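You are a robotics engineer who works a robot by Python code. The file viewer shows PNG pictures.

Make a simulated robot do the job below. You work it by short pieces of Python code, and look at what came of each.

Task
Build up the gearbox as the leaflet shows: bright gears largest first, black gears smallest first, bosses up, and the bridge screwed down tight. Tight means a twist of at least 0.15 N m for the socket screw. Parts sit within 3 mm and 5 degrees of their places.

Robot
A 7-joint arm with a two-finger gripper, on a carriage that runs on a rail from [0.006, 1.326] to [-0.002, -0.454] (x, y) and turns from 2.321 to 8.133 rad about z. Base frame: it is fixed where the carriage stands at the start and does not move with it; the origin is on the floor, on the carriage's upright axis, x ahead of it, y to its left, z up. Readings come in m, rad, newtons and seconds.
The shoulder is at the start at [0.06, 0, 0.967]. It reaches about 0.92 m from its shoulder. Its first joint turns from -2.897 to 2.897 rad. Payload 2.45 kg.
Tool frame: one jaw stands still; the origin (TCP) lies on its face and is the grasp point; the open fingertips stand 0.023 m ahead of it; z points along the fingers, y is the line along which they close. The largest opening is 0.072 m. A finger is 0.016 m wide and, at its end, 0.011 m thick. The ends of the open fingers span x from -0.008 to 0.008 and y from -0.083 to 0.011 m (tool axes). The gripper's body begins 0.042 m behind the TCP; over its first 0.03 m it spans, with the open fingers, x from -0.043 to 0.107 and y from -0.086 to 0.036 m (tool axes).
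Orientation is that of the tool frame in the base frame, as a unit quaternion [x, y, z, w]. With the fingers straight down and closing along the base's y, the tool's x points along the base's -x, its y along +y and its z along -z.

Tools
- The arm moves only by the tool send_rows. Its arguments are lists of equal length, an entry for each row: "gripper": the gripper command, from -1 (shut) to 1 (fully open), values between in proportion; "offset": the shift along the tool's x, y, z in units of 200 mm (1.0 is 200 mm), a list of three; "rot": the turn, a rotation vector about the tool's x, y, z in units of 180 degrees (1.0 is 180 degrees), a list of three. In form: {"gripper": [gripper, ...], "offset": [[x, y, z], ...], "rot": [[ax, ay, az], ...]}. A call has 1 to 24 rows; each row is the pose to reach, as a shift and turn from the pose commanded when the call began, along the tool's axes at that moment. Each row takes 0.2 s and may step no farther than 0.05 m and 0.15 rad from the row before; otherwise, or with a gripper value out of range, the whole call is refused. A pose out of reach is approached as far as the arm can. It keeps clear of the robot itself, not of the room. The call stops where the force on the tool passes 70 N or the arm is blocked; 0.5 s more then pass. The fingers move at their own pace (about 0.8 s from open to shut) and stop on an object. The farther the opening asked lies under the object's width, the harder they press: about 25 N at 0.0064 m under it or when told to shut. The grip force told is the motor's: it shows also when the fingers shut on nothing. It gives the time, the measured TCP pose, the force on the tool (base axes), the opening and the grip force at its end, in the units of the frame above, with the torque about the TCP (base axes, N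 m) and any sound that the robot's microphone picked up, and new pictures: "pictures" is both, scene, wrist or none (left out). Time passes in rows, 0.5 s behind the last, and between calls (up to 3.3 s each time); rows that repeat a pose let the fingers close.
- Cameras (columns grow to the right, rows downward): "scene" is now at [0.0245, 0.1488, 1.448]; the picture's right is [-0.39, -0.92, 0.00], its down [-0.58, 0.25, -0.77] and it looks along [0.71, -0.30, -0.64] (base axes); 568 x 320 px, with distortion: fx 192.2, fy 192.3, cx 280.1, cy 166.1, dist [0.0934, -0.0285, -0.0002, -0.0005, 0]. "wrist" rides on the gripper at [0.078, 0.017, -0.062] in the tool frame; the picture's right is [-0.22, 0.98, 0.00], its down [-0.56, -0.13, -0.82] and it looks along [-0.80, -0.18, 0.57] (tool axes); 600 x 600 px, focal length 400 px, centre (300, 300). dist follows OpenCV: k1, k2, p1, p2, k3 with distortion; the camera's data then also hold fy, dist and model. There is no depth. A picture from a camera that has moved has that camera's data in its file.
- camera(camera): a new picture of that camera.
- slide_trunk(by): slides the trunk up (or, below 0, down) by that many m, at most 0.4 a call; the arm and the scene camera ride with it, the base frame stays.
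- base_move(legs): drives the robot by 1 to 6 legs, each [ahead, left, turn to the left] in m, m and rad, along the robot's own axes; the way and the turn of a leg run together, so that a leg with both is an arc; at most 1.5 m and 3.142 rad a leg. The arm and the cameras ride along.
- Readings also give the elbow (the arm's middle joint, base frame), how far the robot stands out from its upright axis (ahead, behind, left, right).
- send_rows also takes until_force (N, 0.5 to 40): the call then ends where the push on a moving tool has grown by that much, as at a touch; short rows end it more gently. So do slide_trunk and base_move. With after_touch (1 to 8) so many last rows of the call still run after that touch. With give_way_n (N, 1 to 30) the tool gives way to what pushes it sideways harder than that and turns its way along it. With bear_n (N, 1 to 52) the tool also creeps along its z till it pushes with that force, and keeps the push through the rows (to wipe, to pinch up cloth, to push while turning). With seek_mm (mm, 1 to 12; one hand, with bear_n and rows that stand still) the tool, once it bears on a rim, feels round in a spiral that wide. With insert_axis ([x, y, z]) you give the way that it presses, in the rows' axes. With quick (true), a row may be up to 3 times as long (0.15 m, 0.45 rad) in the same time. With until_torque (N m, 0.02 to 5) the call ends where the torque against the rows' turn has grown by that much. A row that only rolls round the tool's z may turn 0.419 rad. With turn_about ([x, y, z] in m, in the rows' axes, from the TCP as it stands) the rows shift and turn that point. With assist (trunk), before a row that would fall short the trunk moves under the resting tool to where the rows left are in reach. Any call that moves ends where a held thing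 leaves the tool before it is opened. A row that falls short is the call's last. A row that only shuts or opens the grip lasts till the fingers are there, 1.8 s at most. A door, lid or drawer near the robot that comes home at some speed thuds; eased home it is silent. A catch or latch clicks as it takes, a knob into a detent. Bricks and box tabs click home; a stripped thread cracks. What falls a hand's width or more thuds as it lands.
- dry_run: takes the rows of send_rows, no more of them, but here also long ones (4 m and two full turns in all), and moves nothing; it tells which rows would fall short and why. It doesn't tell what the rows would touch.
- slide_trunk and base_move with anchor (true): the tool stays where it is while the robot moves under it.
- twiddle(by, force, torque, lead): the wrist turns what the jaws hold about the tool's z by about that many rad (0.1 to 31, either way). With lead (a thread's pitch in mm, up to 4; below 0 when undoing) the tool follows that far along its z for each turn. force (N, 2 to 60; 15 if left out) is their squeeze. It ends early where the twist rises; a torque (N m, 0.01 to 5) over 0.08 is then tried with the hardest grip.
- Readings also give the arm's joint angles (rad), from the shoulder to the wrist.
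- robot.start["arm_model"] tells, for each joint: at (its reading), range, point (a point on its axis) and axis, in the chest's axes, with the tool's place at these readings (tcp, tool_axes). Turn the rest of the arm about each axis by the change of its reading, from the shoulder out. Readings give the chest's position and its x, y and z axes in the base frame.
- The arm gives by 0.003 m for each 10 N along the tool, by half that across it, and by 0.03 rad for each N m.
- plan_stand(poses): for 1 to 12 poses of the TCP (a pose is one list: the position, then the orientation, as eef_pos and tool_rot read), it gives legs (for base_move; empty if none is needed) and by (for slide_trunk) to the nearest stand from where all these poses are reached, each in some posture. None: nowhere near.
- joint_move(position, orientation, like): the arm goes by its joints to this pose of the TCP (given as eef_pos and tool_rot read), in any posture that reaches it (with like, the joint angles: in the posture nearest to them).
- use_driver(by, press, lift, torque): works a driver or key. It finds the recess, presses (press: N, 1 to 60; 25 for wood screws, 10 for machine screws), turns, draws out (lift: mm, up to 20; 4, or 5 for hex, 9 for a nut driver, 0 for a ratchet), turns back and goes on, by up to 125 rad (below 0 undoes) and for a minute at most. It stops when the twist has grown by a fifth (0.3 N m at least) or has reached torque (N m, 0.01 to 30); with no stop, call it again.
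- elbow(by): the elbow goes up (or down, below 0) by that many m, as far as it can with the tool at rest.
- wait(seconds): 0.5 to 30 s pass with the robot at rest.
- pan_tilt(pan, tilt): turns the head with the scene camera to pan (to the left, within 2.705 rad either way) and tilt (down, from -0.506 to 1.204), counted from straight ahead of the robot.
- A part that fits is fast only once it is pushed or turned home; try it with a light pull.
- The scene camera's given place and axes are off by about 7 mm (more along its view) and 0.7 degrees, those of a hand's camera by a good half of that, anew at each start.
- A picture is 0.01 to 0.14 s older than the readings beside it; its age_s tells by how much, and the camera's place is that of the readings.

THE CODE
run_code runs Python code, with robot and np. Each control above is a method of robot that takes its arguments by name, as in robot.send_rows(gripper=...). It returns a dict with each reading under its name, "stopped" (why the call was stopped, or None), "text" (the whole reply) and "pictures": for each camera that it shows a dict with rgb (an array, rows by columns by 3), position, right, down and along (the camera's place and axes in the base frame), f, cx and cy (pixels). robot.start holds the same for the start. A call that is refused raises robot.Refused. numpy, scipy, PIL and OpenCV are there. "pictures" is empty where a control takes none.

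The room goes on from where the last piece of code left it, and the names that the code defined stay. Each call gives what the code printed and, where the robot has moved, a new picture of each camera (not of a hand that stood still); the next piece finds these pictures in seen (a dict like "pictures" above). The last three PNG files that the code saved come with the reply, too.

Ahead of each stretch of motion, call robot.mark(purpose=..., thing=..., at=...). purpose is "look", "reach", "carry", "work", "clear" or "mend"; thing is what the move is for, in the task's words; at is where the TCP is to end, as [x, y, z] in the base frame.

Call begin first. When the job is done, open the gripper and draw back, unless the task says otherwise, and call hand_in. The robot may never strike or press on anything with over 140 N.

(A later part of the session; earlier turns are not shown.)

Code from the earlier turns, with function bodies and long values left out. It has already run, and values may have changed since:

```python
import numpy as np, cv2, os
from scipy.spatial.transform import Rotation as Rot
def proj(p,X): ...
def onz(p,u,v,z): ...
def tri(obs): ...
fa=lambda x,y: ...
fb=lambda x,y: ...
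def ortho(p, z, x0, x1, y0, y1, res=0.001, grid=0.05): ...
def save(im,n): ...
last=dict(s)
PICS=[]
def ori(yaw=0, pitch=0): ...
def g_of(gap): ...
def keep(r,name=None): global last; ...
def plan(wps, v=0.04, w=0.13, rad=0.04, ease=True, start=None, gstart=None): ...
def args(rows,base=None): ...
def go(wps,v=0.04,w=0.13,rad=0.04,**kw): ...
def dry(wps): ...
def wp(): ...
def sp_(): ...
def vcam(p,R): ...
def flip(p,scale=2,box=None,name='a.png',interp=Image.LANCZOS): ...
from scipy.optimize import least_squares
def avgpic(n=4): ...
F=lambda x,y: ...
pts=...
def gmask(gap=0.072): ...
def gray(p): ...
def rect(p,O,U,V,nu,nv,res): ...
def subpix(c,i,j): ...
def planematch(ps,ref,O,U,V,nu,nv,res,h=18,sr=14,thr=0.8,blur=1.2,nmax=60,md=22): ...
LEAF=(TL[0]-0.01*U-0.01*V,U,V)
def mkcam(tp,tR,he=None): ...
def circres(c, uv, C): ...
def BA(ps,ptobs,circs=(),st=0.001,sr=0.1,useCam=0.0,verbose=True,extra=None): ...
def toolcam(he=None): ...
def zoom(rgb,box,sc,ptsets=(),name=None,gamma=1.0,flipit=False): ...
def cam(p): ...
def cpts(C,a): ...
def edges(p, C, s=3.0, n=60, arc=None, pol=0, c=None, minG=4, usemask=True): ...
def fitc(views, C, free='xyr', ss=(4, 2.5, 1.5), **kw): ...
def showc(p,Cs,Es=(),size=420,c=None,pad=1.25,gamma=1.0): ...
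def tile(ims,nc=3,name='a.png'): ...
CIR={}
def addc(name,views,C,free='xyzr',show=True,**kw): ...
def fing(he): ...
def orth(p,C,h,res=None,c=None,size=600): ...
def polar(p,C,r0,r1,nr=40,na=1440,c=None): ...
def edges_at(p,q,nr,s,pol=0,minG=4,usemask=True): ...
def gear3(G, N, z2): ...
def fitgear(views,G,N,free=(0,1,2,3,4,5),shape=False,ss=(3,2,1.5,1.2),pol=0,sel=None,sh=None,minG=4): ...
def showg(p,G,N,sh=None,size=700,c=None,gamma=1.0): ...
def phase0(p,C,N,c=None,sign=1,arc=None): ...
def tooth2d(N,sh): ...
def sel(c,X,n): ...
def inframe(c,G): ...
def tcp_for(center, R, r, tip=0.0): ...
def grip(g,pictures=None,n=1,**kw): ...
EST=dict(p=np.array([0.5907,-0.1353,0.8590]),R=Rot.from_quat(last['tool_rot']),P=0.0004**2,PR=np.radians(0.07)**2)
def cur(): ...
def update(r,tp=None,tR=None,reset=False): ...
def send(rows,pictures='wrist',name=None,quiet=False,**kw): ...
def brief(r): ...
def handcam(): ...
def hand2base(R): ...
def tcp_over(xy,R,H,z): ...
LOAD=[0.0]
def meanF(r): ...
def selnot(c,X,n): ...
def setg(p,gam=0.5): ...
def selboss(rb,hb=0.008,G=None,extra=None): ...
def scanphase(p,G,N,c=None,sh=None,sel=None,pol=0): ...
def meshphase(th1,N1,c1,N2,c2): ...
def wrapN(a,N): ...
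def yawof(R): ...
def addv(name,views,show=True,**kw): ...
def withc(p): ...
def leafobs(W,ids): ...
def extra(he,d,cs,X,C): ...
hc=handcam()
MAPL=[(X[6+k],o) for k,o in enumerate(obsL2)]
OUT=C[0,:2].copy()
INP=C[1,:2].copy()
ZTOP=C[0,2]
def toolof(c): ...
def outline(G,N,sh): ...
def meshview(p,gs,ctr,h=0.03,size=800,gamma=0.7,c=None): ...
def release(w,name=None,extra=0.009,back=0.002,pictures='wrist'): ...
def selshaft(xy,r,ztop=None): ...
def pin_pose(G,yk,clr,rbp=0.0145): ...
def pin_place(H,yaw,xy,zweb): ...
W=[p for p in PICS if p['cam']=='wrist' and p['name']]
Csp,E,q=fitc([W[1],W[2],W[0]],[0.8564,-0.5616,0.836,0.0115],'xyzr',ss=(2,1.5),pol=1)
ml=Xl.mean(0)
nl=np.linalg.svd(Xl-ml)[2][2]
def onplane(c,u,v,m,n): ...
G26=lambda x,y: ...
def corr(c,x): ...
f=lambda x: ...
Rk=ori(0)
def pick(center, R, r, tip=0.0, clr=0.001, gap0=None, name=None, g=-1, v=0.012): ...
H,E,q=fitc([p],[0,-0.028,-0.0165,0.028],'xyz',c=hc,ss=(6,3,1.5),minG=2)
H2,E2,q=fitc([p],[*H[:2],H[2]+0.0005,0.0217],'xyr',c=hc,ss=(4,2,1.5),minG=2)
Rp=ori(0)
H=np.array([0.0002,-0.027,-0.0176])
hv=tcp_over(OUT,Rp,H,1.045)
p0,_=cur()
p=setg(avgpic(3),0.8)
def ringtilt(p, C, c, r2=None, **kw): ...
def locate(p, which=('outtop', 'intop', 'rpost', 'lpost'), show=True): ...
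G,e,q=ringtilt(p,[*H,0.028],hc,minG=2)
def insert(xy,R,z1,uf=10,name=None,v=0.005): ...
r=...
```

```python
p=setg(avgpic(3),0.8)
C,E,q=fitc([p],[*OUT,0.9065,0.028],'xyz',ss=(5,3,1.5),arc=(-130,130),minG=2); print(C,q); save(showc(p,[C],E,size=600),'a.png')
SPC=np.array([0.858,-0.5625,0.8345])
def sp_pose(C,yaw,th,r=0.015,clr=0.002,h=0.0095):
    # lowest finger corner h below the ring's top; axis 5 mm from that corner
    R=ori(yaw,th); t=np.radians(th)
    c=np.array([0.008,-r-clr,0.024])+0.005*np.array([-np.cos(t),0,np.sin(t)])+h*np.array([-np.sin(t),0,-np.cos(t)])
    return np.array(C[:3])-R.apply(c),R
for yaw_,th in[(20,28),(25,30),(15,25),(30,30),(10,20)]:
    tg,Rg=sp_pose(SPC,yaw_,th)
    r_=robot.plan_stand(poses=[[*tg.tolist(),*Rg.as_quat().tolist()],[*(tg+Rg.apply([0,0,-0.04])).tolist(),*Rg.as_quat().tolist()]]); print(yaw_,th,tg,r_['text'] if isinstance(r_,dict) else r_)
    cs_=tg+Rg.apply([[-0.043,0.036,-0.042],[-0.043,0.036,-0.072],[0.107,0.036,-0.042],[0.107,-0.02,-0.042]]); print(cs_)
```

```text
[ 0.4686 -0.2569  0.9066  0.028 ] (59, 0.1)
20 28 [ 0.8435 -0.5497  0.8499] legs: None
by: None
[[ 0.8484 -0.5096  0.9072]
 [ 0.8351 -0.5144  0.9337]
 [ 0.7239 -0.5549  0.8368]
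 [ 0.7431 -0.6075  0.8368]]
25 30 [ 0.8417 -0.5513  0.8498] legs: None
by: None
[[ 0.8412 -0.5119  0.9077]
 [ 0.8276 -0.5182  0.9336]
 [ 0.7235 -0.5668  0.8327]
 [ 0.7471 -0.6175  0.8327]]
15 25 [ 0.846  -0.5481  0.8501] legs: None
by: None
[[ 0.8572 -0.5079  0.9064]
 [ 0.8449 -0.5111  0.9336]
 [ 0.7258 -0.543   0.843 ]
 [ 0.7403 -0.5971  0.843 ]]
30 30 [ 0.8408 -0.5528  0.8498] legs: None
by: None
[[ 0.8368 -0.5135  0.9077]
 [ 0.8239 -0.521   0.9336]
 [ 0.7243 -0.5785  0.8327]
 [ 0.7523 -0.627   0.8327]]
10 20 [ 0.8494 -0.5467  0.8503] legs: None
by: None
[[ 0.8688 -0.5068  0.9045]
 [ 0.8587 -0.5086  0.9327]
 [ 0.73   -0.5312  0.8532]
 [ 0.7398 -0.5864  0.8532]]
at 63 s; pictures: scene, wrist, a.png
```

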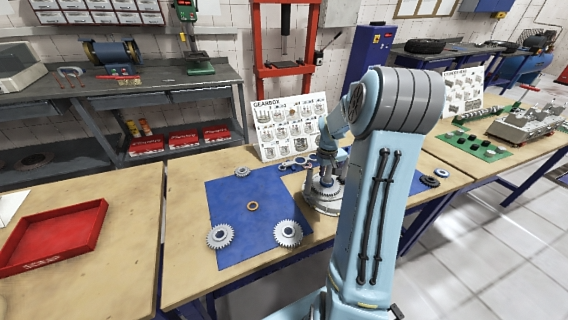

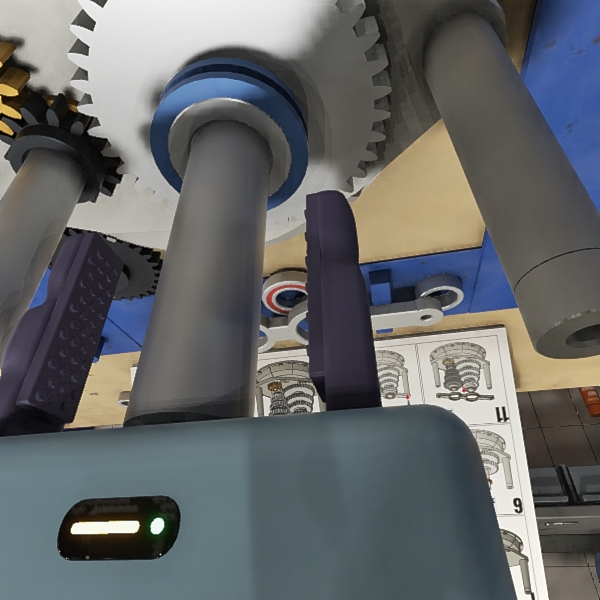

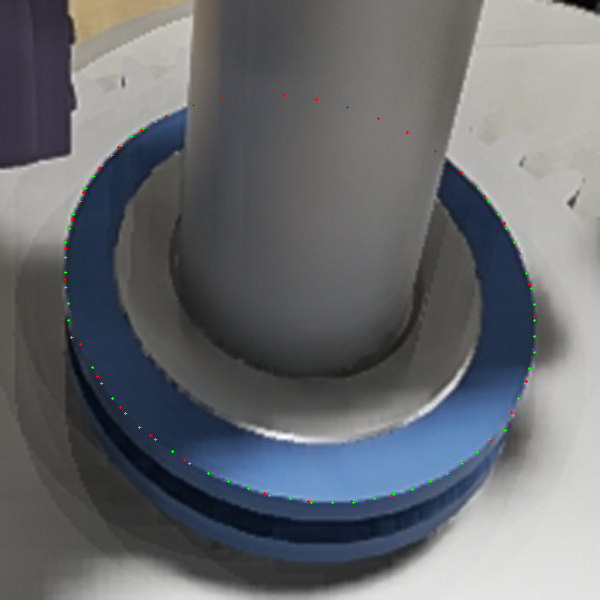

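```python
sh_=np.array([0.002,0.454,0])
for yaw_,th in[(20,28),(0,28),(20,35),(20,45),(0,45),(180,-45),(200,-45)]:
    tg,Rg=sp_pose(SPC,yaw_,th)
    print(yaw_,th,'wrist dist',np.linalg.norm(tg+Rg.apply([0,0,-0.1816])+sh_-[0.06,0,0.9666]))
    try: dry([(tg+sh_+[-0.1,0,0.15],Rg),(tg+sh_,Rg)])
    except Exception as e: print(e)
    r_=robot.plan_stand(poses=[[*tg.tolist(),*Rg.as_quat().tolist()]]); print(r_['text'])
```

```text
20 28 wrist dist 0.7177136138731627
every row is in reach
legs: None
by: None
0 28 wrist dist 0.7127889315509623
every row is in reach
legs: None
by: None
20 35 wrist dist 0.6982039427237161
every row is in reach
legs: None
by: None
20 45 wrist dist 0.6734040437002425
every row is in reach
legs: [[-0.0021, -0.4511, 0.0]]
by: 0.0
0 45 wrist dist 0.6617005131201004
every row is in reach
legs: [[-0.0021, -0.4511, 0.0]]
by: 0.0
180 -45 wrist dist 0.6658979310883175
every row is in reach
legs: [[-0.0021, -0.4511, 0.0]]
by: 0.0
200 -45 wrist dist 0.6909636046860269
every row is in reach
legs: [[-0.0021, -0.4511, 0.0]]
by: 0.0
at 63 s; pictures: scene, wrist
```

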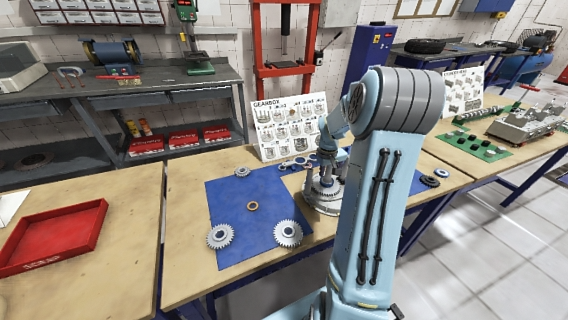

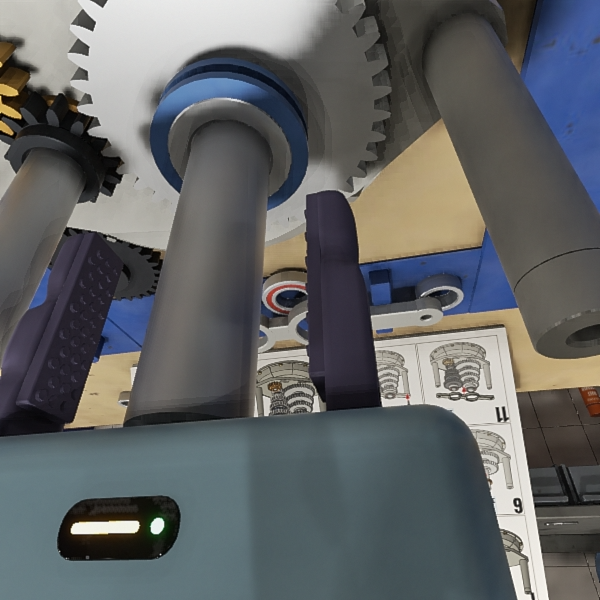

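```python
tg,Rg=sp_pose(SPC,26,30)
robot.mark(purpose='reach',thing='steel spacer for the INPUT shaft',at=tg.tolist())
p0,Rc=cur()
r=go([(np.r_[p0[:2],1.045],Rc,g_of(0.06)),((0.51,-0.20,1.10),ori(8,8),g_of(0.05))],v=0.04,rad=0.025,pictures=None)
def bmove(legs,**kw):
    r=keep(robot.base_move(legs=legs,**kw),None); update(r,reset=True); brief(r); print(r['robot x, y, heading'],r['joint angles']); return r
r=bmove([[-0.002,-0.452,0]])
```

```text
t 65.1 pos [ 0.5115 -0.1995  1.0997] est [ 0.5106 -0.1998  1.0999] rpy [-0.08 -7.7   8.05] F [0.9, 0.4, 0.7] T [-0.01, 0.01, 0.01] gap 0.0498 gf 0.1 stop None
t 68.0 pos [ 0.5085 -0.649   1.0995] est [ 0.5085 -0.649   1.0995] rpy [ 0.03 -7.71  8.16] F [-0.5, -0.1, 0.5] T [0.0, -0.03, 0.0] gap 0.0498 gf 0.1 stop None
[-0.0039, -0.4485, 0.005] [0.639, 0.298, 0.255, 1.6, -0.382, 1.34, -0.916]
at 68 s; pictures: scene, wrist
```

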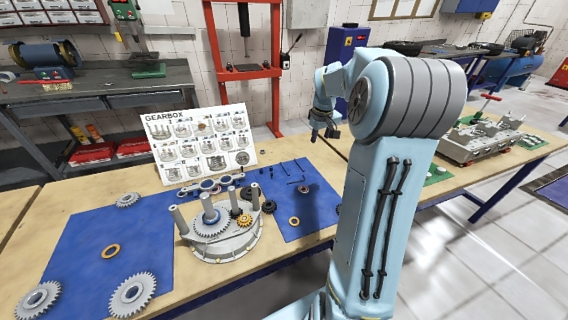

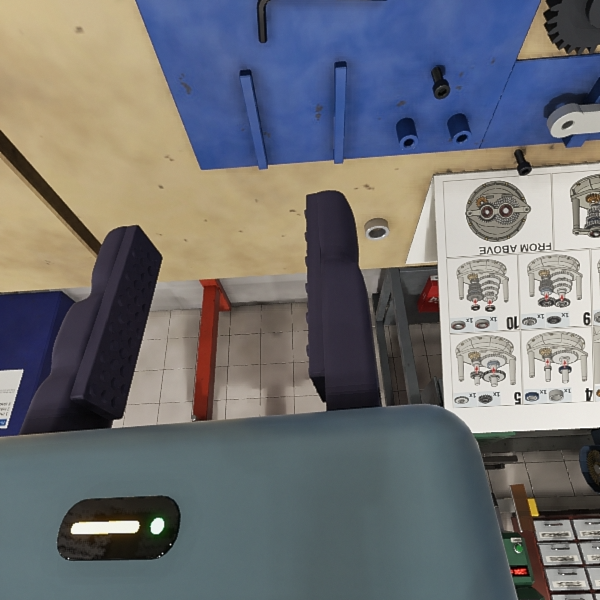

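```python
p=avgpic(3); p['name']='sp_way'
def leafloc(p,apply=False,extraobs=()):
    Xl=np.array([x for x,o in MAPL]); U=LEAF[1]-nl*(nl@LEAF[1]);U/=np.linalg.norm(U);V=np.cross(nl,U);V*=np.sign(V@LEAF[2]); O=LEAF[0]-nl*(nl@(LEAF[0]-ml))
    ob,rs=planematch([withc(W[2]),withc(p)],0,O,U,V,450,330,0.001,thr=0.75,sr=10,nmax=80,md=15)
    Xs=np.array([onplane(cam(W[2]),*o[0],ml,nl) for o in ob]+[x for x,uv in extraobs]); uv=np.array([o[1] for o in ob]+[uv for x,uv in extraobs])
    def mk(x): return mkcam(p['tp']+x[:3],Rot.from_rotvec(x[3:])*Rot.from_quat(p['tq']))
    sol=least_squares(lambda x:np.r_[((proj(mk(x),Xs)-uv)/0.25).ravel(),x[:3]/0.002,x[3:]/np.radians(0.15)],np.zeros(6),loss='soft_l1',x_scale=0.001)
    print('leafloc n',len(ob),'dp mm',(sol.x[:3]*1000).round(1),'dr',np.degrees(sol.x[3:]).round(2),'rms',round(float(np.sqrt(np.mean(sol.fun[:-6]**2))*0.25),2))
    if apply: p['c']=mk(sol.x)
    return sol.x
x=leafloc(p,True)
setg(p,1)
Csp,E,q=fitc([W[1],W[2],p],[0.8594,-0.5631,0.8337,0.0109],'xyzr',ss=(3,2,1.5),pol=1); print('spacer in',Csp,q)
for k,uv in dict(scrA=(525,168),scrB=(442,89)).items(): print(k,tri([(cam(p),*uv),(cam(W[1]),*F(*pts[k][1])),(cam(W[3]),*F(*pts[k][3]))]))
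print('flap',onz(cam(p),406,264,0.82),onz(cam(p),434,174,0.822))
zoom(p['rgb'],(340,40,600,300),4,name='a.png',flipit=True);
dry([(tg+[-0.1,-0.04,0.1],Rg),(tg+[-0.015,-0.012,0.03],Rg),(tg,Rg)])
```

```text
Traceback (most recent call last):
  File "code56", line 12, in <module>
    x=leafloc(p,True)
  File "code56", line 8, in leafloc
    sol=least_squares(lambda x:np.r_[((proj(mk(x),Xs)-uv)/0.25).ravel(),x[:3]/0.002,x[3:]/np.radians(0.15)],np.zeros(6),loss='soft_l1',x_scale=0.001)
  File "code56", line 8, in <lambda>
    sol=least_squares(lambda x:np.r_[((proj(mk(x),Xs)-uv)/0.25).ravel(),x[:3]/0.002,x[3:]/np.radians(0.15)],np.zeros(6),loss='soft_l1',x_scale=0.001)
                                       ~~~~^^^^^^^^^^
  File "code2", line 13, in proj
    X=np.atleast_2d(X); c=(X-np.array(p['position']))@camR(p)
                           ~^~~~~~~~~~~~~~~~~~~~~~~~
ValueError: operands could not be broadcast together with shapes (1,0) (3,)
at 68 s; pictures: none, as the robot has not moved
```

```python
PICS.remove(p) if False else PICS.pop([i for i,q_ in enumerate(PICS) if q_ is p][0])
def snap(name,n=3):
    w=dict(robot.camera(camera='wrist')['pictures']['wrist']); w.update(cam='wrist',tp=EST['true'].copy(),tq=EST['R'].as_quat(),gap=last['finger_gap'],name=name); PICS.append(w); return avgpic(n)
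p=snap('sp_way')
x=leafloc(p,True)
setg(p,1)
Csp,E,q=fitc([W[1],W[2],p],[0.8594,-0.5631,0.8337,0.0109],'xyzr',ss=(3,2,1.5),pol=1); print('spacer in',Csp,q)
for k,uv in dict(scrA=(525,168),scrB=(442,89)).items(): print(k,tri([(cam(p),*uv),(cam(W[1]),*F(*pts[k][1])),(cam(W[3]),*F(*pts[k][3]))]))
print('flap',onz(cam(p),406,264,0.82),onz(cam(p),434,174,0.822))
zoom(p['rgb'],(340,40,600,300),4,name='a.png',flipit=True);
dry([(tg+[-0.1,-0.04,0.1],Rg),(tg+[-0.015,-0.012,0.03],Rg),(tg,Rg)])
```

```text
leafloc n 30 dp mm [-0.3  0.2  0.4] dr [-0.09 -0.21  0.16] rms 0.06
spacer in [ 0.8606 -0.5639  0.8328  0.0109] (173, 0.18)
scrA (array([ 0.7465, -0.4225,  0.8484]), [0.002, 0.0011, 0.0009])
scrB (array([ 0.6418, -0.5349,  0.8532]), [0.0015, 0.0009, 0.0006])
flap [ 0.9686 -0.5052  0.82  ] [ 0.7706 -0.5066  0.822 ]
every row is in reach
at 68 s; pictures: scene, wrist, a.png
```

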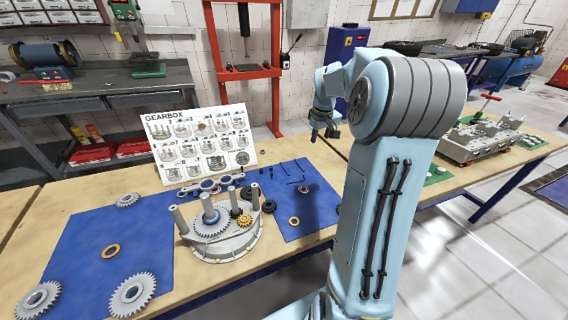

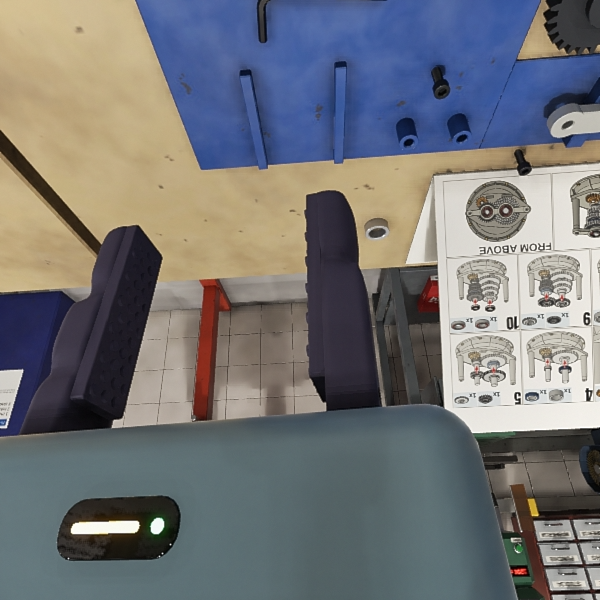

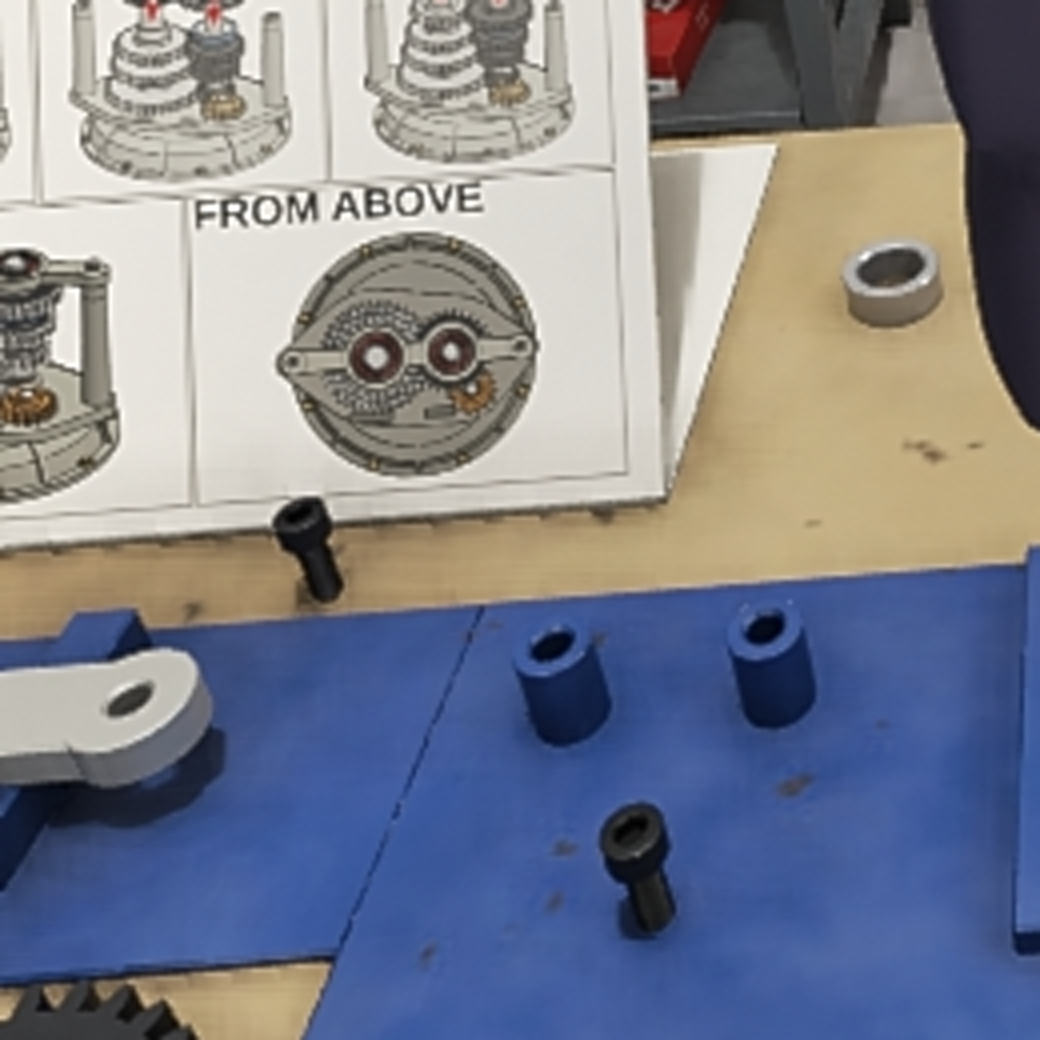

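```python
SPC=np.array([0.8595,-0.5636,0.8338]); tg,Rg=sp_pose(SPC,24,30)
pre=tg+[-0.012,-0.010,0.028]
r=go([(tg+[-0.09,-0.05,0.14],Rg,g_of(0.046)),(pre+[-0.01,-0.008,0.03],Rg,g_of(0.044)),(pre,Rg,g_of(0.044))],v=0.035,rad=0.04,name='si_pre')
p=setg(avgpic(3),0.8); print(r['joint angles'],r['elbow'])
C,E,q=fitc([p],[*SPC,0.0148],'xyz',ss=(8,4,2,1.5),minG=2); print(C,q)
save(showc(p,[C],E,size=800,pad=2.5),'a.png')
```

```text
t 71.1 pos [ 0.8315 -0.5638  0.8772] est [ 0.8316 -0.5632  0.8775] rpy [  0.08 -29.88  23.88] F [-0.7, 0.8, 0.1] T [0.01, 0.01, -0.07] gap 0.0444 gf 0.1 stop None
[0.319, 1.173, 0.337, 0.723, -0.257, 0.984, -0.93] [0.4334, -0.56, 1.0949]
[ 0.8696 -0.5605  0.828   0.0148] (50, 0.69)
at 71 s; pictures: scene, wrist, a.png
```

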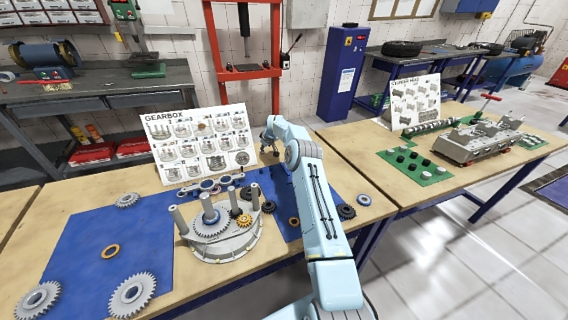

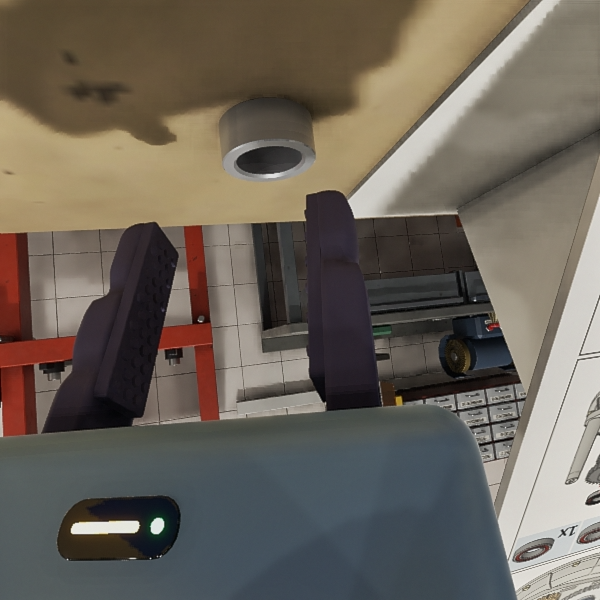

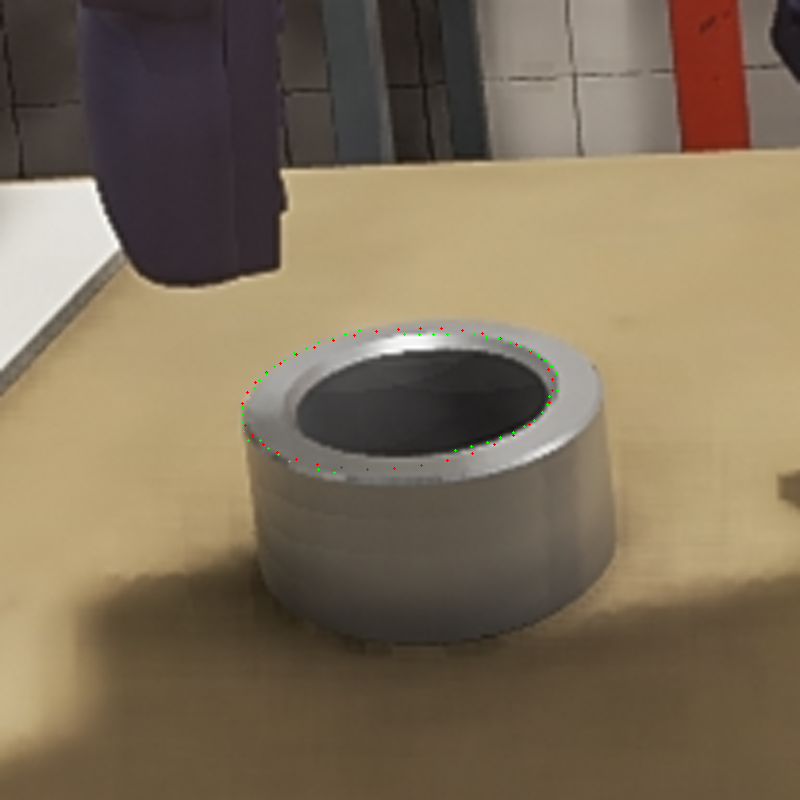

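```python
def clickc(p,uvs,z,c=None):
    c=c or cam(p); X=np.array([onz(c,u,v,z) for u,v in uvs]); A=np.c_[2*X[:,:2],np.ones(len(X))]; s_=np.linalg.lstsq(A,(X[:,:2]**2).sum(1),rcond=None)[0]
    return np.array([s_[0],s_[1],z,np.sqrt(s_[2]+s_[0]**2+s_[1]**2)])
C0=clickc(p,[(222,164),(316,154),(268,139),(270,180)],0.8338); print(C0)
C,E,q=fitc([p],C0,'xyr',ss=(2,1.5),minG=2); print(C,q)
Ci,Ei,q=fitc([p],[*C[:3],0.0115],'xyr',ss=(3,2,1.5),pol=1); print(Ci,q)
Cb,Eb,q=fitc([p],[*C[:2],0.82,C[3]],'z',ss=(3,2,1.5),arc=(-60,60),minG=1); print(Cb,q)
save(showc(p,[C,Ci,Cb],E+Ei+Eb,size=800,pad=1.5),'a.png')
```

```text
[ 0.8565 -0.5653  0.8338  0.0153]
[ 0.8568 -0.5654  0.8338  0.0156] (58, 0.22)
[ 0.8557 -0.5657  0.8338  0.0105] (60, 0.33)
[ 0.8568 -0.5654  0.8195  0.0156] (54, 0.39)
at 71 s; pictures: a.png
```

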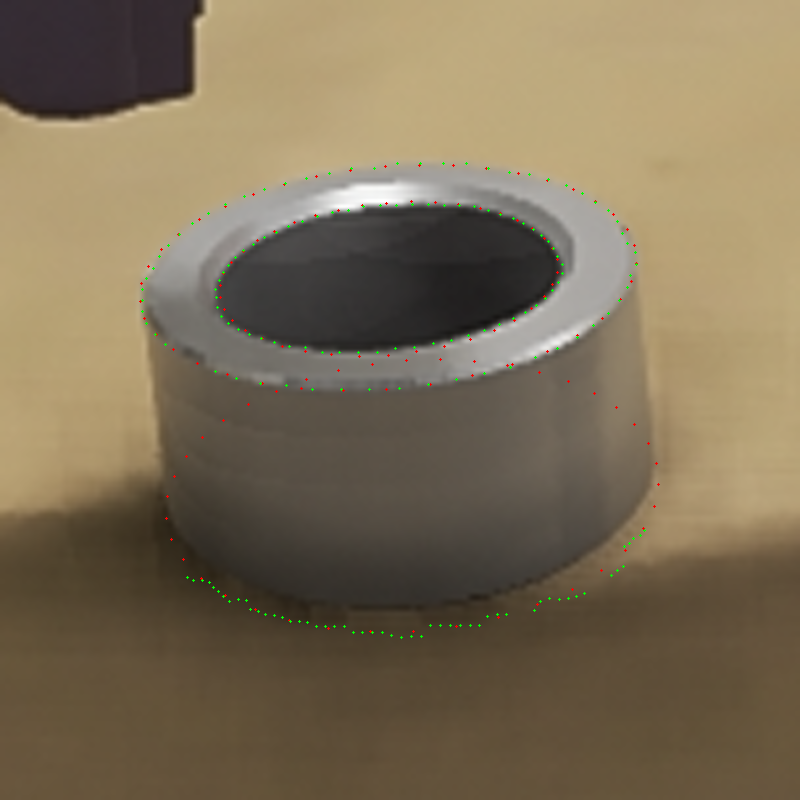

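```python
SPC=np.array([0.859,-0.5645,0.833]); tg,Rg=sp_pose(SPC,24,30,r=0.016,clr=0.0008)
r=go([(tg+[-0.004,0.0005,0.013],Rg,g_of(0.044)),(tg,Rg,g_of(0.042))],v=0.006,rad=0.005,pictures=None,until_force=4)
if not r['stopped']: r=grip(-1,pictures='wrist',name='si_g')
p=setg(avgpic(3),0.8); hp=mkcam(np.zeros(3),ori(0,30))
zoom(p['rgb'],(140,100,400,320),4,name='a.png',flipit=True);
```

```text
t 73.4 pos [ 0.8438 -0.5525  0.8493] est [ 0.8433 -0.553   0.8487] rpy [  0.11 -29.88  24.22] F [-0.1, -0.8, 0.2] T [-0.03, -0.02, 0.01] gap 0.0425 gf 0.1 stop None
t 74.2 pos [ 0.8437 -0.5526  0.8495] est [ 0.8434 -0.5529  0.8487] rpy [  0.11 -30.03  24.13] F [0.7, -0.8, 0.2] T [-0.03, 0.01, 0.0] gap 0.0308 gf 25.3 stop None
   | mean force: [0.29, -0.28, 0.04]
at 74 s; pictures: scene, wrist, a.png
```

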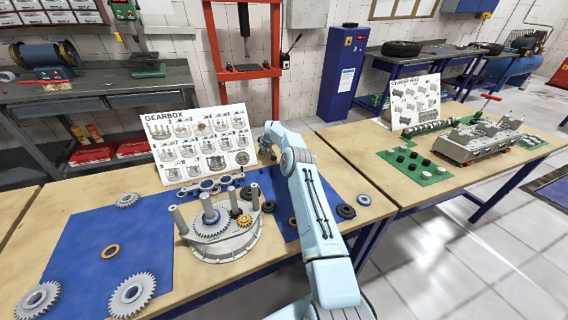

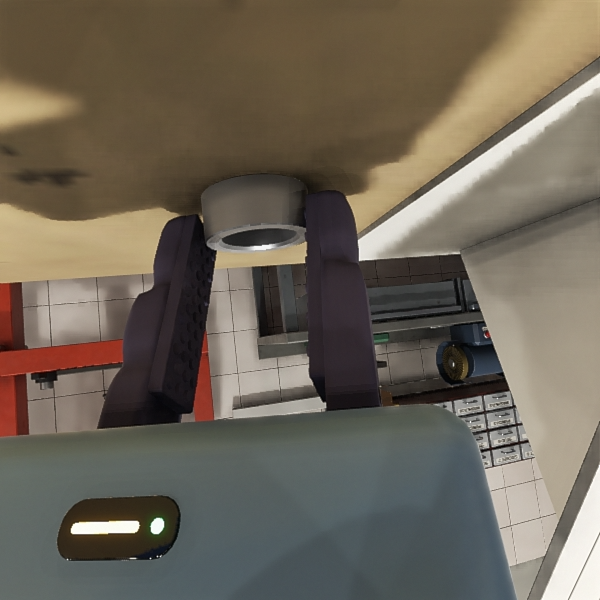

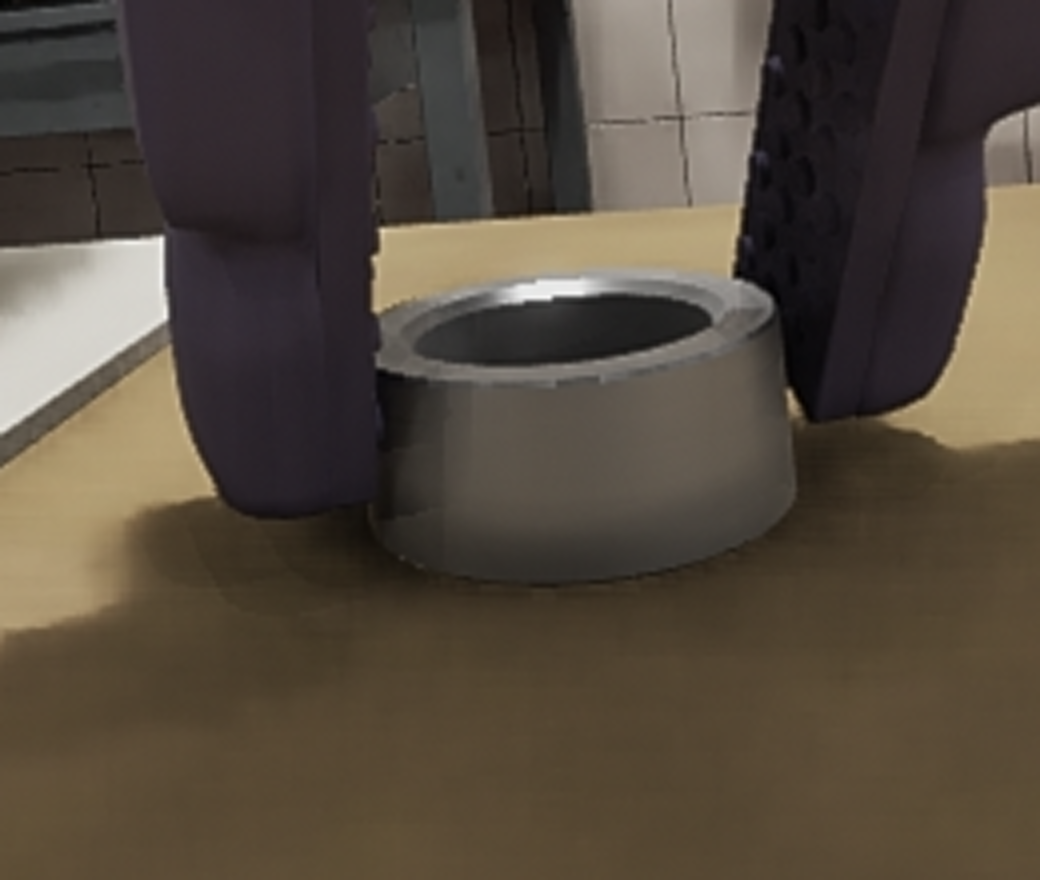

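```python
H0=hand2base(ori(0,0)).apply(ori(0,30).apply(Rg.inv().apply(SPC-cur()[0]))); print(H0)
H,E,q=fitc([p],[H0[0],-0.0155,H0[2],0.016],'xyz',c=hp,ss=(3,2,1.5),minG=1.5); print(H,q); save(showc(p,[H],E,size=600,c=hp),'b.png')
HS=H.copy(); Rp=ori(0,30); LOAD[0]=0.4
hv=np.r_[INP,ZTOP+0.014+0.006]-HS[:3]
robot.mark(purpose='carry',thing='steel spacer for the INPUT shaft',at=(hv-[0,0,0.078]).tolist())
p0,Rc=cur()
r=go([(p0+[-0.008,-0.006,0.03],Rc),(p0+[-0.08,-0.03,0.13],Rc),((0.58,-0.46,1.09),ori(10,30)),(hv+[0,0,0.03],Rp),(hv,Rp)],v=0.04,rad=0.04,name='si_h')
p=setg(avgpic(3),0.8)
zoom(p['rgb'],(100,60,400,320),4,name='a.png',flipit=True);
```

```text
[ 0.0096 -0.017  -0.0157]
[ 0.027  -0.0198 -0.0201  0.016 ] (38, 0.28)
t 78.4 pos [ 0.4414 -0.3153  1.0442] est [ 0.4401 -0.3151  1.0443] rpy [ -0.09 -30.38  -0.09] F [-0.3, 0.3, -0.4] T [0.01, 0.03, 0.01] gap 0.0308 gf 24.9 stop None
at 78 s; pictures: scene, wrist, b.png, a.png
```

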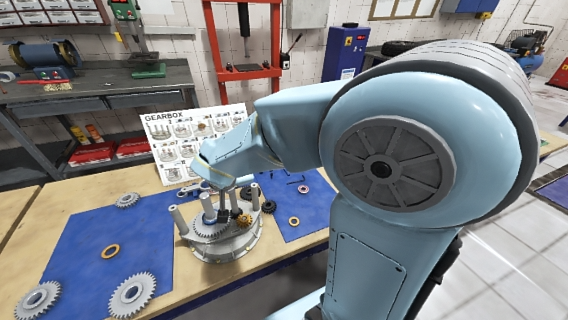

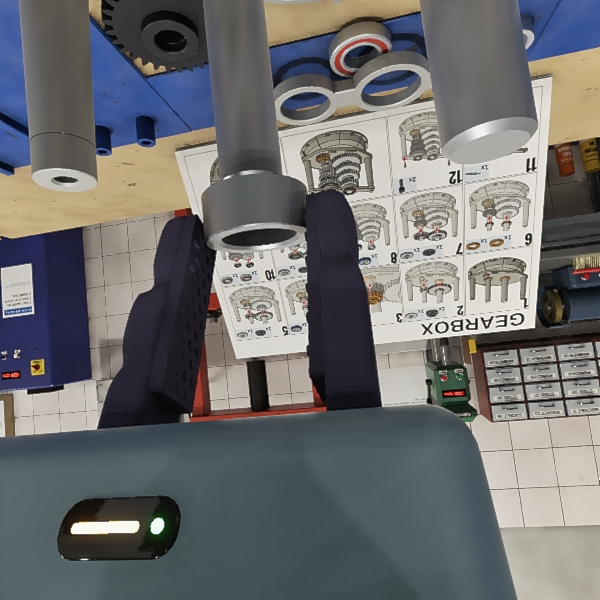

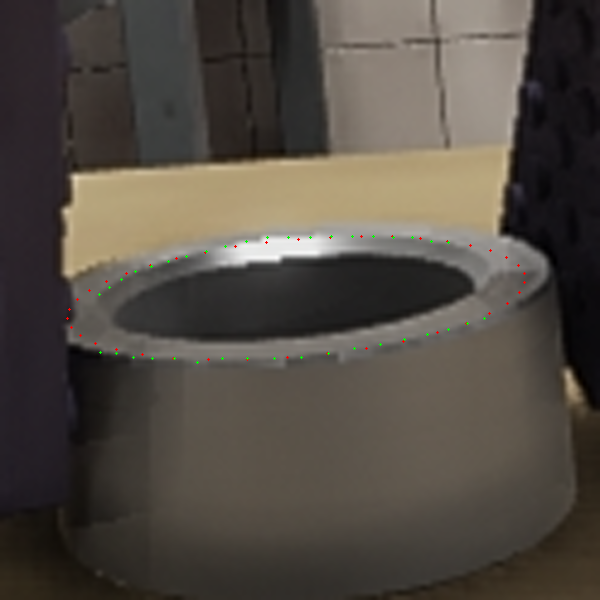

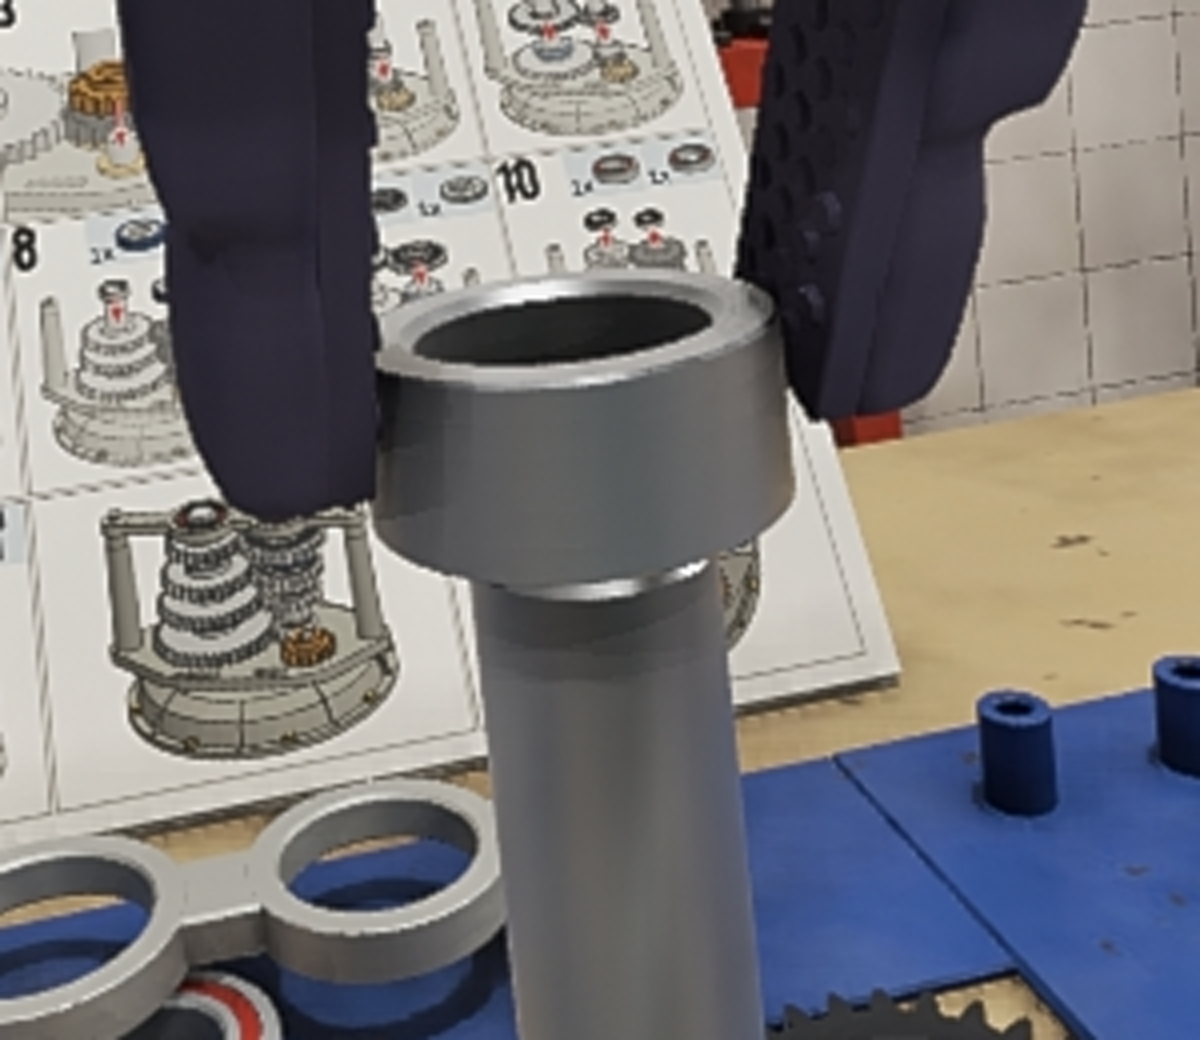

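```python
def fitcyl(p,xy,r,z0,z1,c=None,free='xy',ss=(8,4,2,1.5),n=14,minG=2,sides=(1,-1),usemask=False):
    c=c or cam(p); x=np.r_[xy,r]; ix=['xyr'.index(k) for k in free]; zs=np.linspace(z0,z1,n)
    def sil(x,sg):
        d=x[:2]-c['position'][:2]; L=np.linalg.norm(d); d=d/L; nn=np.array([-d[1],d[0]])*sg; k=x[2]/L
        P=x[:2]+x[2]*(nn*np.sqrt(1-k*k)-d*k); return proj(c,np.c_[np.tile(P,(n,1)),zs])
    for s_ in ss:
        D=[]
        for sg in sides:
            q=sil(x,sg); t=q[-1]-q[0]; t/=np.linalg.norm(t); nr=np.tile([t[1],-t[0]],(n,1)); off=edges_at(p,q,nr,s_,0,minG,usemask); ok=~np.isnan(off); D.append((sg,ok,q[ok]+off[ok,None]*nr[ok],nr[ok]))
        def f(y):
            xx=x.copy();xx[ix]=y; return np.concatenate([np.sum((sil(xx,sg)[ok]-e)*nr,1) for sg,ok,e,nr in D])
        sol=least_squares(f,x[ix],loss='cauchy',f_scale=0.4,x_scale=0.001); x[ix]=sol.x
    return x,np.vstack([d[2] for d in D]),(len(sol.fun),round(float(np.median(abs(sol.fun))),2))
tp,tR=toolof(cam(p))
xs,es,q=fitcyl(p,INP,0.011,0.965,0.997); print('shaft',xs,q)
C0=clickc(p,[(205,241),(255,250),(256,223),(290,225),(225,229)],H0[2],c=hp); print(C0)
C,E,q=fitc([p],C0,'xyr',c=hp,ss=(1.5,1.2),minG=1.5); print(C,q)
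Cb,Eb,q=fitc([p],[*C[:2],C[2]-0.013,C[3]],'z',c=hp,ss=(3,1.5),arc=(-75,75),minG=1.5); print(Cb,q)
Co,Eo,q=fitc([p],[*OUT,ZTOP,0.0115],'xyz',ss=(4,2,1.5),minG=1.5); print(Co,q)
zoom(p['rgb'],(150,60,560,290),3.4,[(es,(0,255,0)),(E[0],(0,255,0)),(Eb[0],(0,255,0)),(Eo[0],(0,255,0)),(proj(hp,cpts(C,np.arange(40)/40*6.283)),(255,0,0))],name='a.png',flipit=True);
```

```text
shaft [ 0.4699 -0.3361  0.011 ] (27, 0.24)
[ 0.0101 -0.0161 -0.0157  0.015 ]
[ 0.0093 -0.016  -0.0157  0.0147] (31, 0.31)
[ 0.0093 -0.016  -0.029   0.0147] (52, 0.75)
[ 0.4707 -0.2577  1.0064  0.0115] (59, 0.15)
at 78 s; pictures: a.png
```

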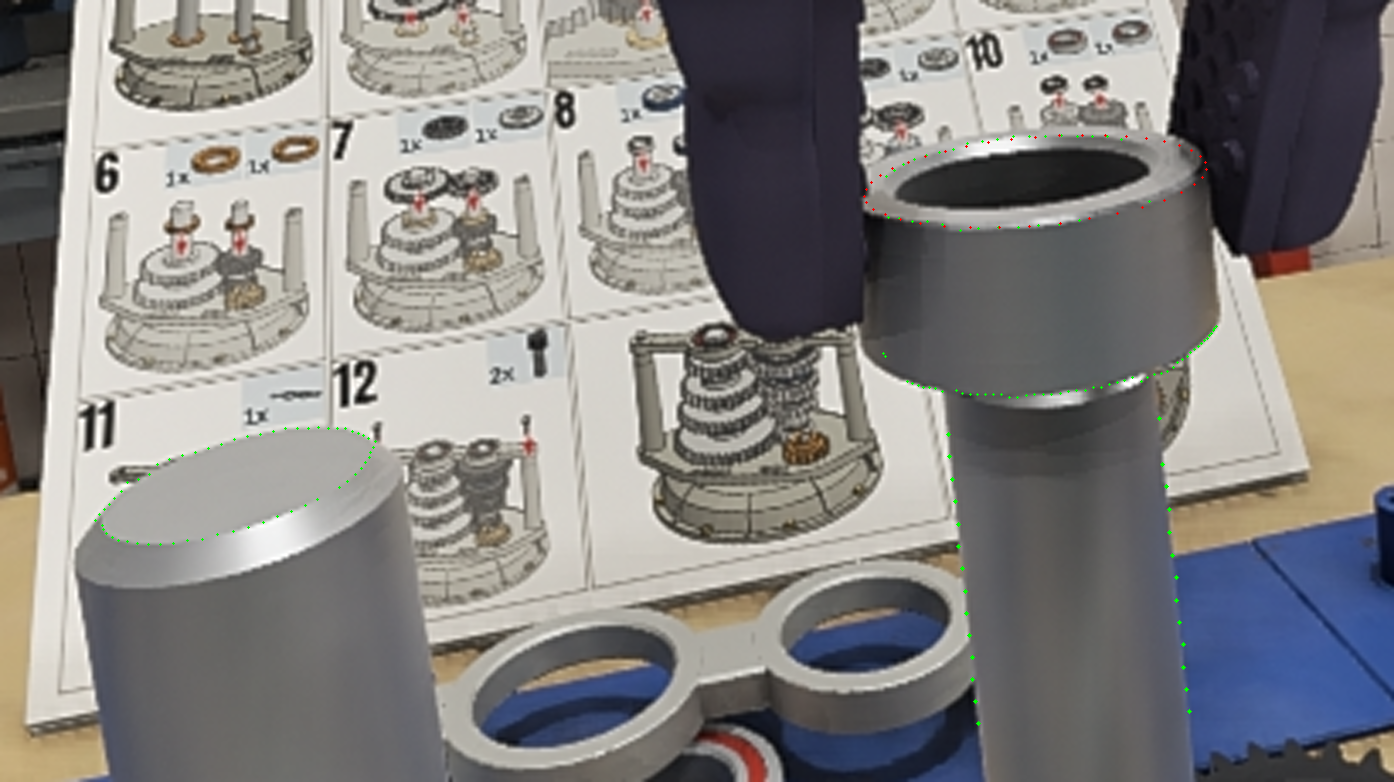

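```python
p0,_=cur(); xy=np.array([0.4701-0.0092,-0.336+0.0157])
r=go([(np.r_[xy,1.0415],Rp)],v=0.012,name='si_h2')
p=setg(avgpic(2),0.8); xs,es,q=fitcyl(p,INP+[0.002,-0.001],0.011,0.965,0.997); print('shaft',xs,q,'ring',cur()[0][:2]+[0.0092,-0.0157])
zoom(p['rgb'],(100,60,400,320),3,name='a.png',flipit=True);
```

```text
t 79.4 pos [ 0.4612 -0.3191  1.0426] est [ 0.461  -0.3197  1.0421] rpy [  0.16 -29.66  -0.16] F [-0.3, -0.1, -1.0] T [0.04, 0.0, 0.05] gap 0.0308 gf 25.2 stop None
shaft [ 0.4693 -0.3358  0.011 ] (27, 0.22) ring [ 0.4702 -0.3354]
at 79 s; pictures: scene, wrist, a.png
```

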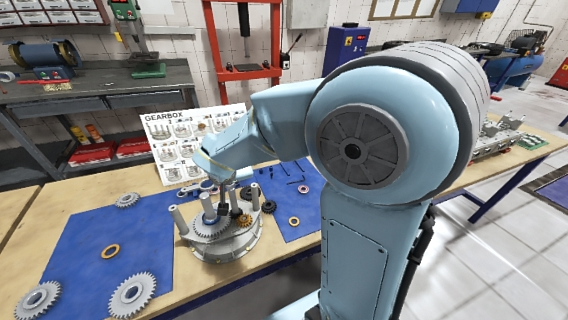

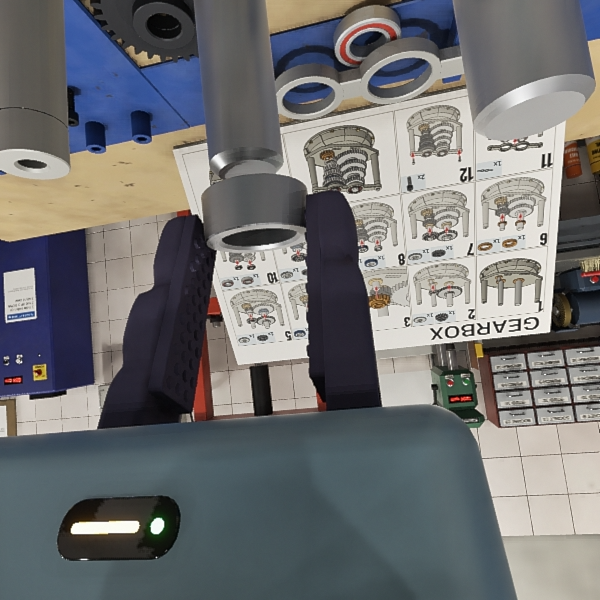

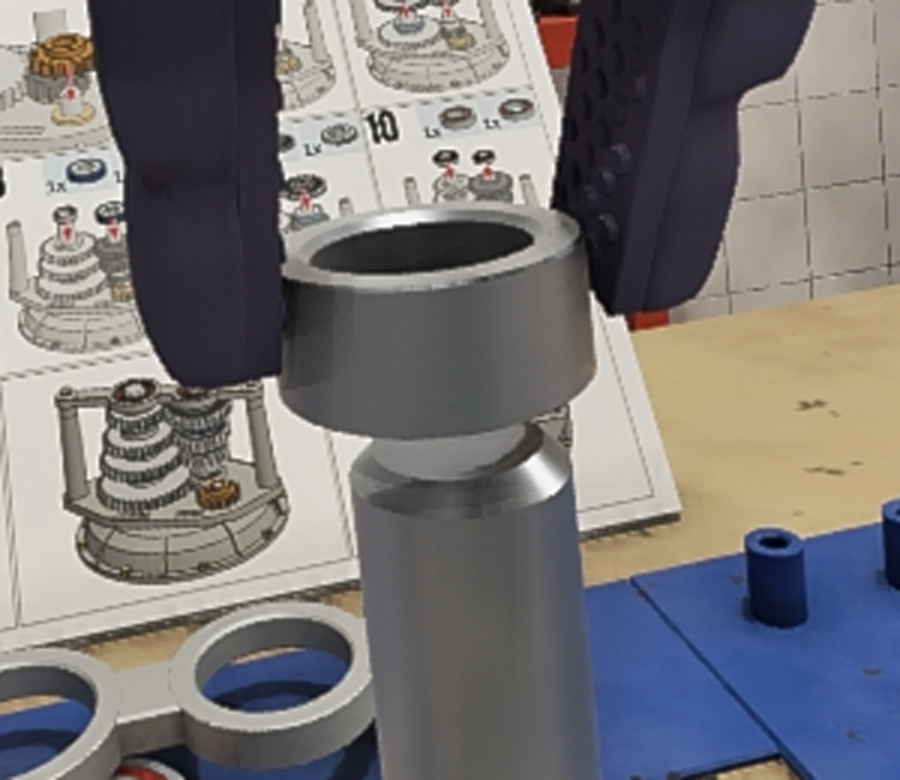

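```python
r=insert(np.array([0.4694-0.0092,-0.3358+0.0157]),Rp,0.966,name='si_in',uf=8)
if not r['stopped'] and np.linalg.norm(meanF(r))<5:
    robot.mark(purpose='clear',thing='steel spacer for the INPUT shaft',at=[0.40,-0.32,1.0])
    r=release(0.031,'si_rel')
```

```text
t 80.9 pos [ 0.4607 -0.3181  1.0286] est [ 0.4599 -0.3182  1.0286] rpy [  0.16 -29.8   -0.16] F [-0.7, -1.3, -0.5] T [0.01, -0.05, -0.01] gap 0.0308 gf 25.4 stop stopped in row 5: the force on the tool changed by as much as was asked; the commanded pose now lies on the row's line, as far along as the tool got
   | stopped in row 5: the force on the tool changed by as much as was asked; the commanded pose now lies on the row's line, as far along as the tool got
at 81 s; pictures: scene, wrist
```

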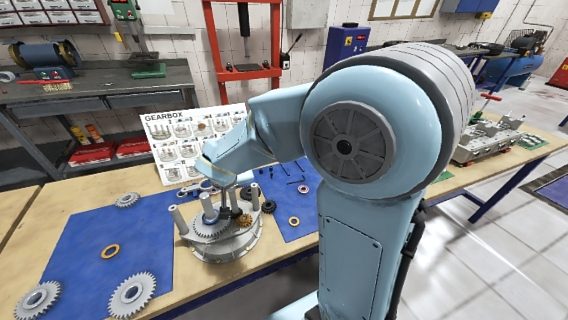

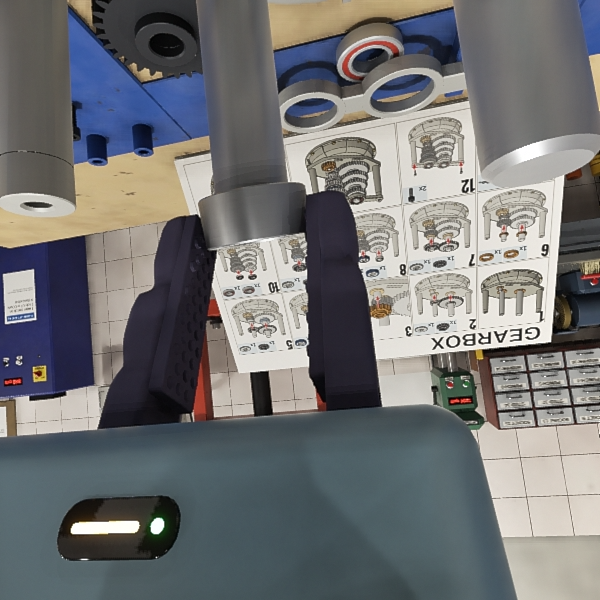

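```python
p=setg(avgpic(4),0.8); xs,es,q=fitcyl(p,INP+[0.002,-0.001],0.011,0.97,0.995); print('shaft',xs,q,cur()[0])
Co,Eo,q=fitc([p],[*OUT,ZTOP,0.0115],'xyz',ss=(6,4,2,1.5),minG=1.5); print(Co,q)
a=zoom(p['rgb'],(180,140,330,280),6,flipit=True,gamma=0.8); b=zoom([q_ for q_ in PICS if q_['name']=='si_h2' and q_['cam']=='wrist'][0]['rgb'],(180,140,330,280),6,flipit=True,gamma=0.8)
save(np.hstack([b,a]),'a.png')
```

```text
shaft [ 0.4701 -0.3342  0.011 ] (27, 0.26) [ 0.4599 -0.3182  1.0286]
[ 0.4692 -0.256   1.0072  0.0115] (58, 0.22)
at 81 s; pictures: a.png
```

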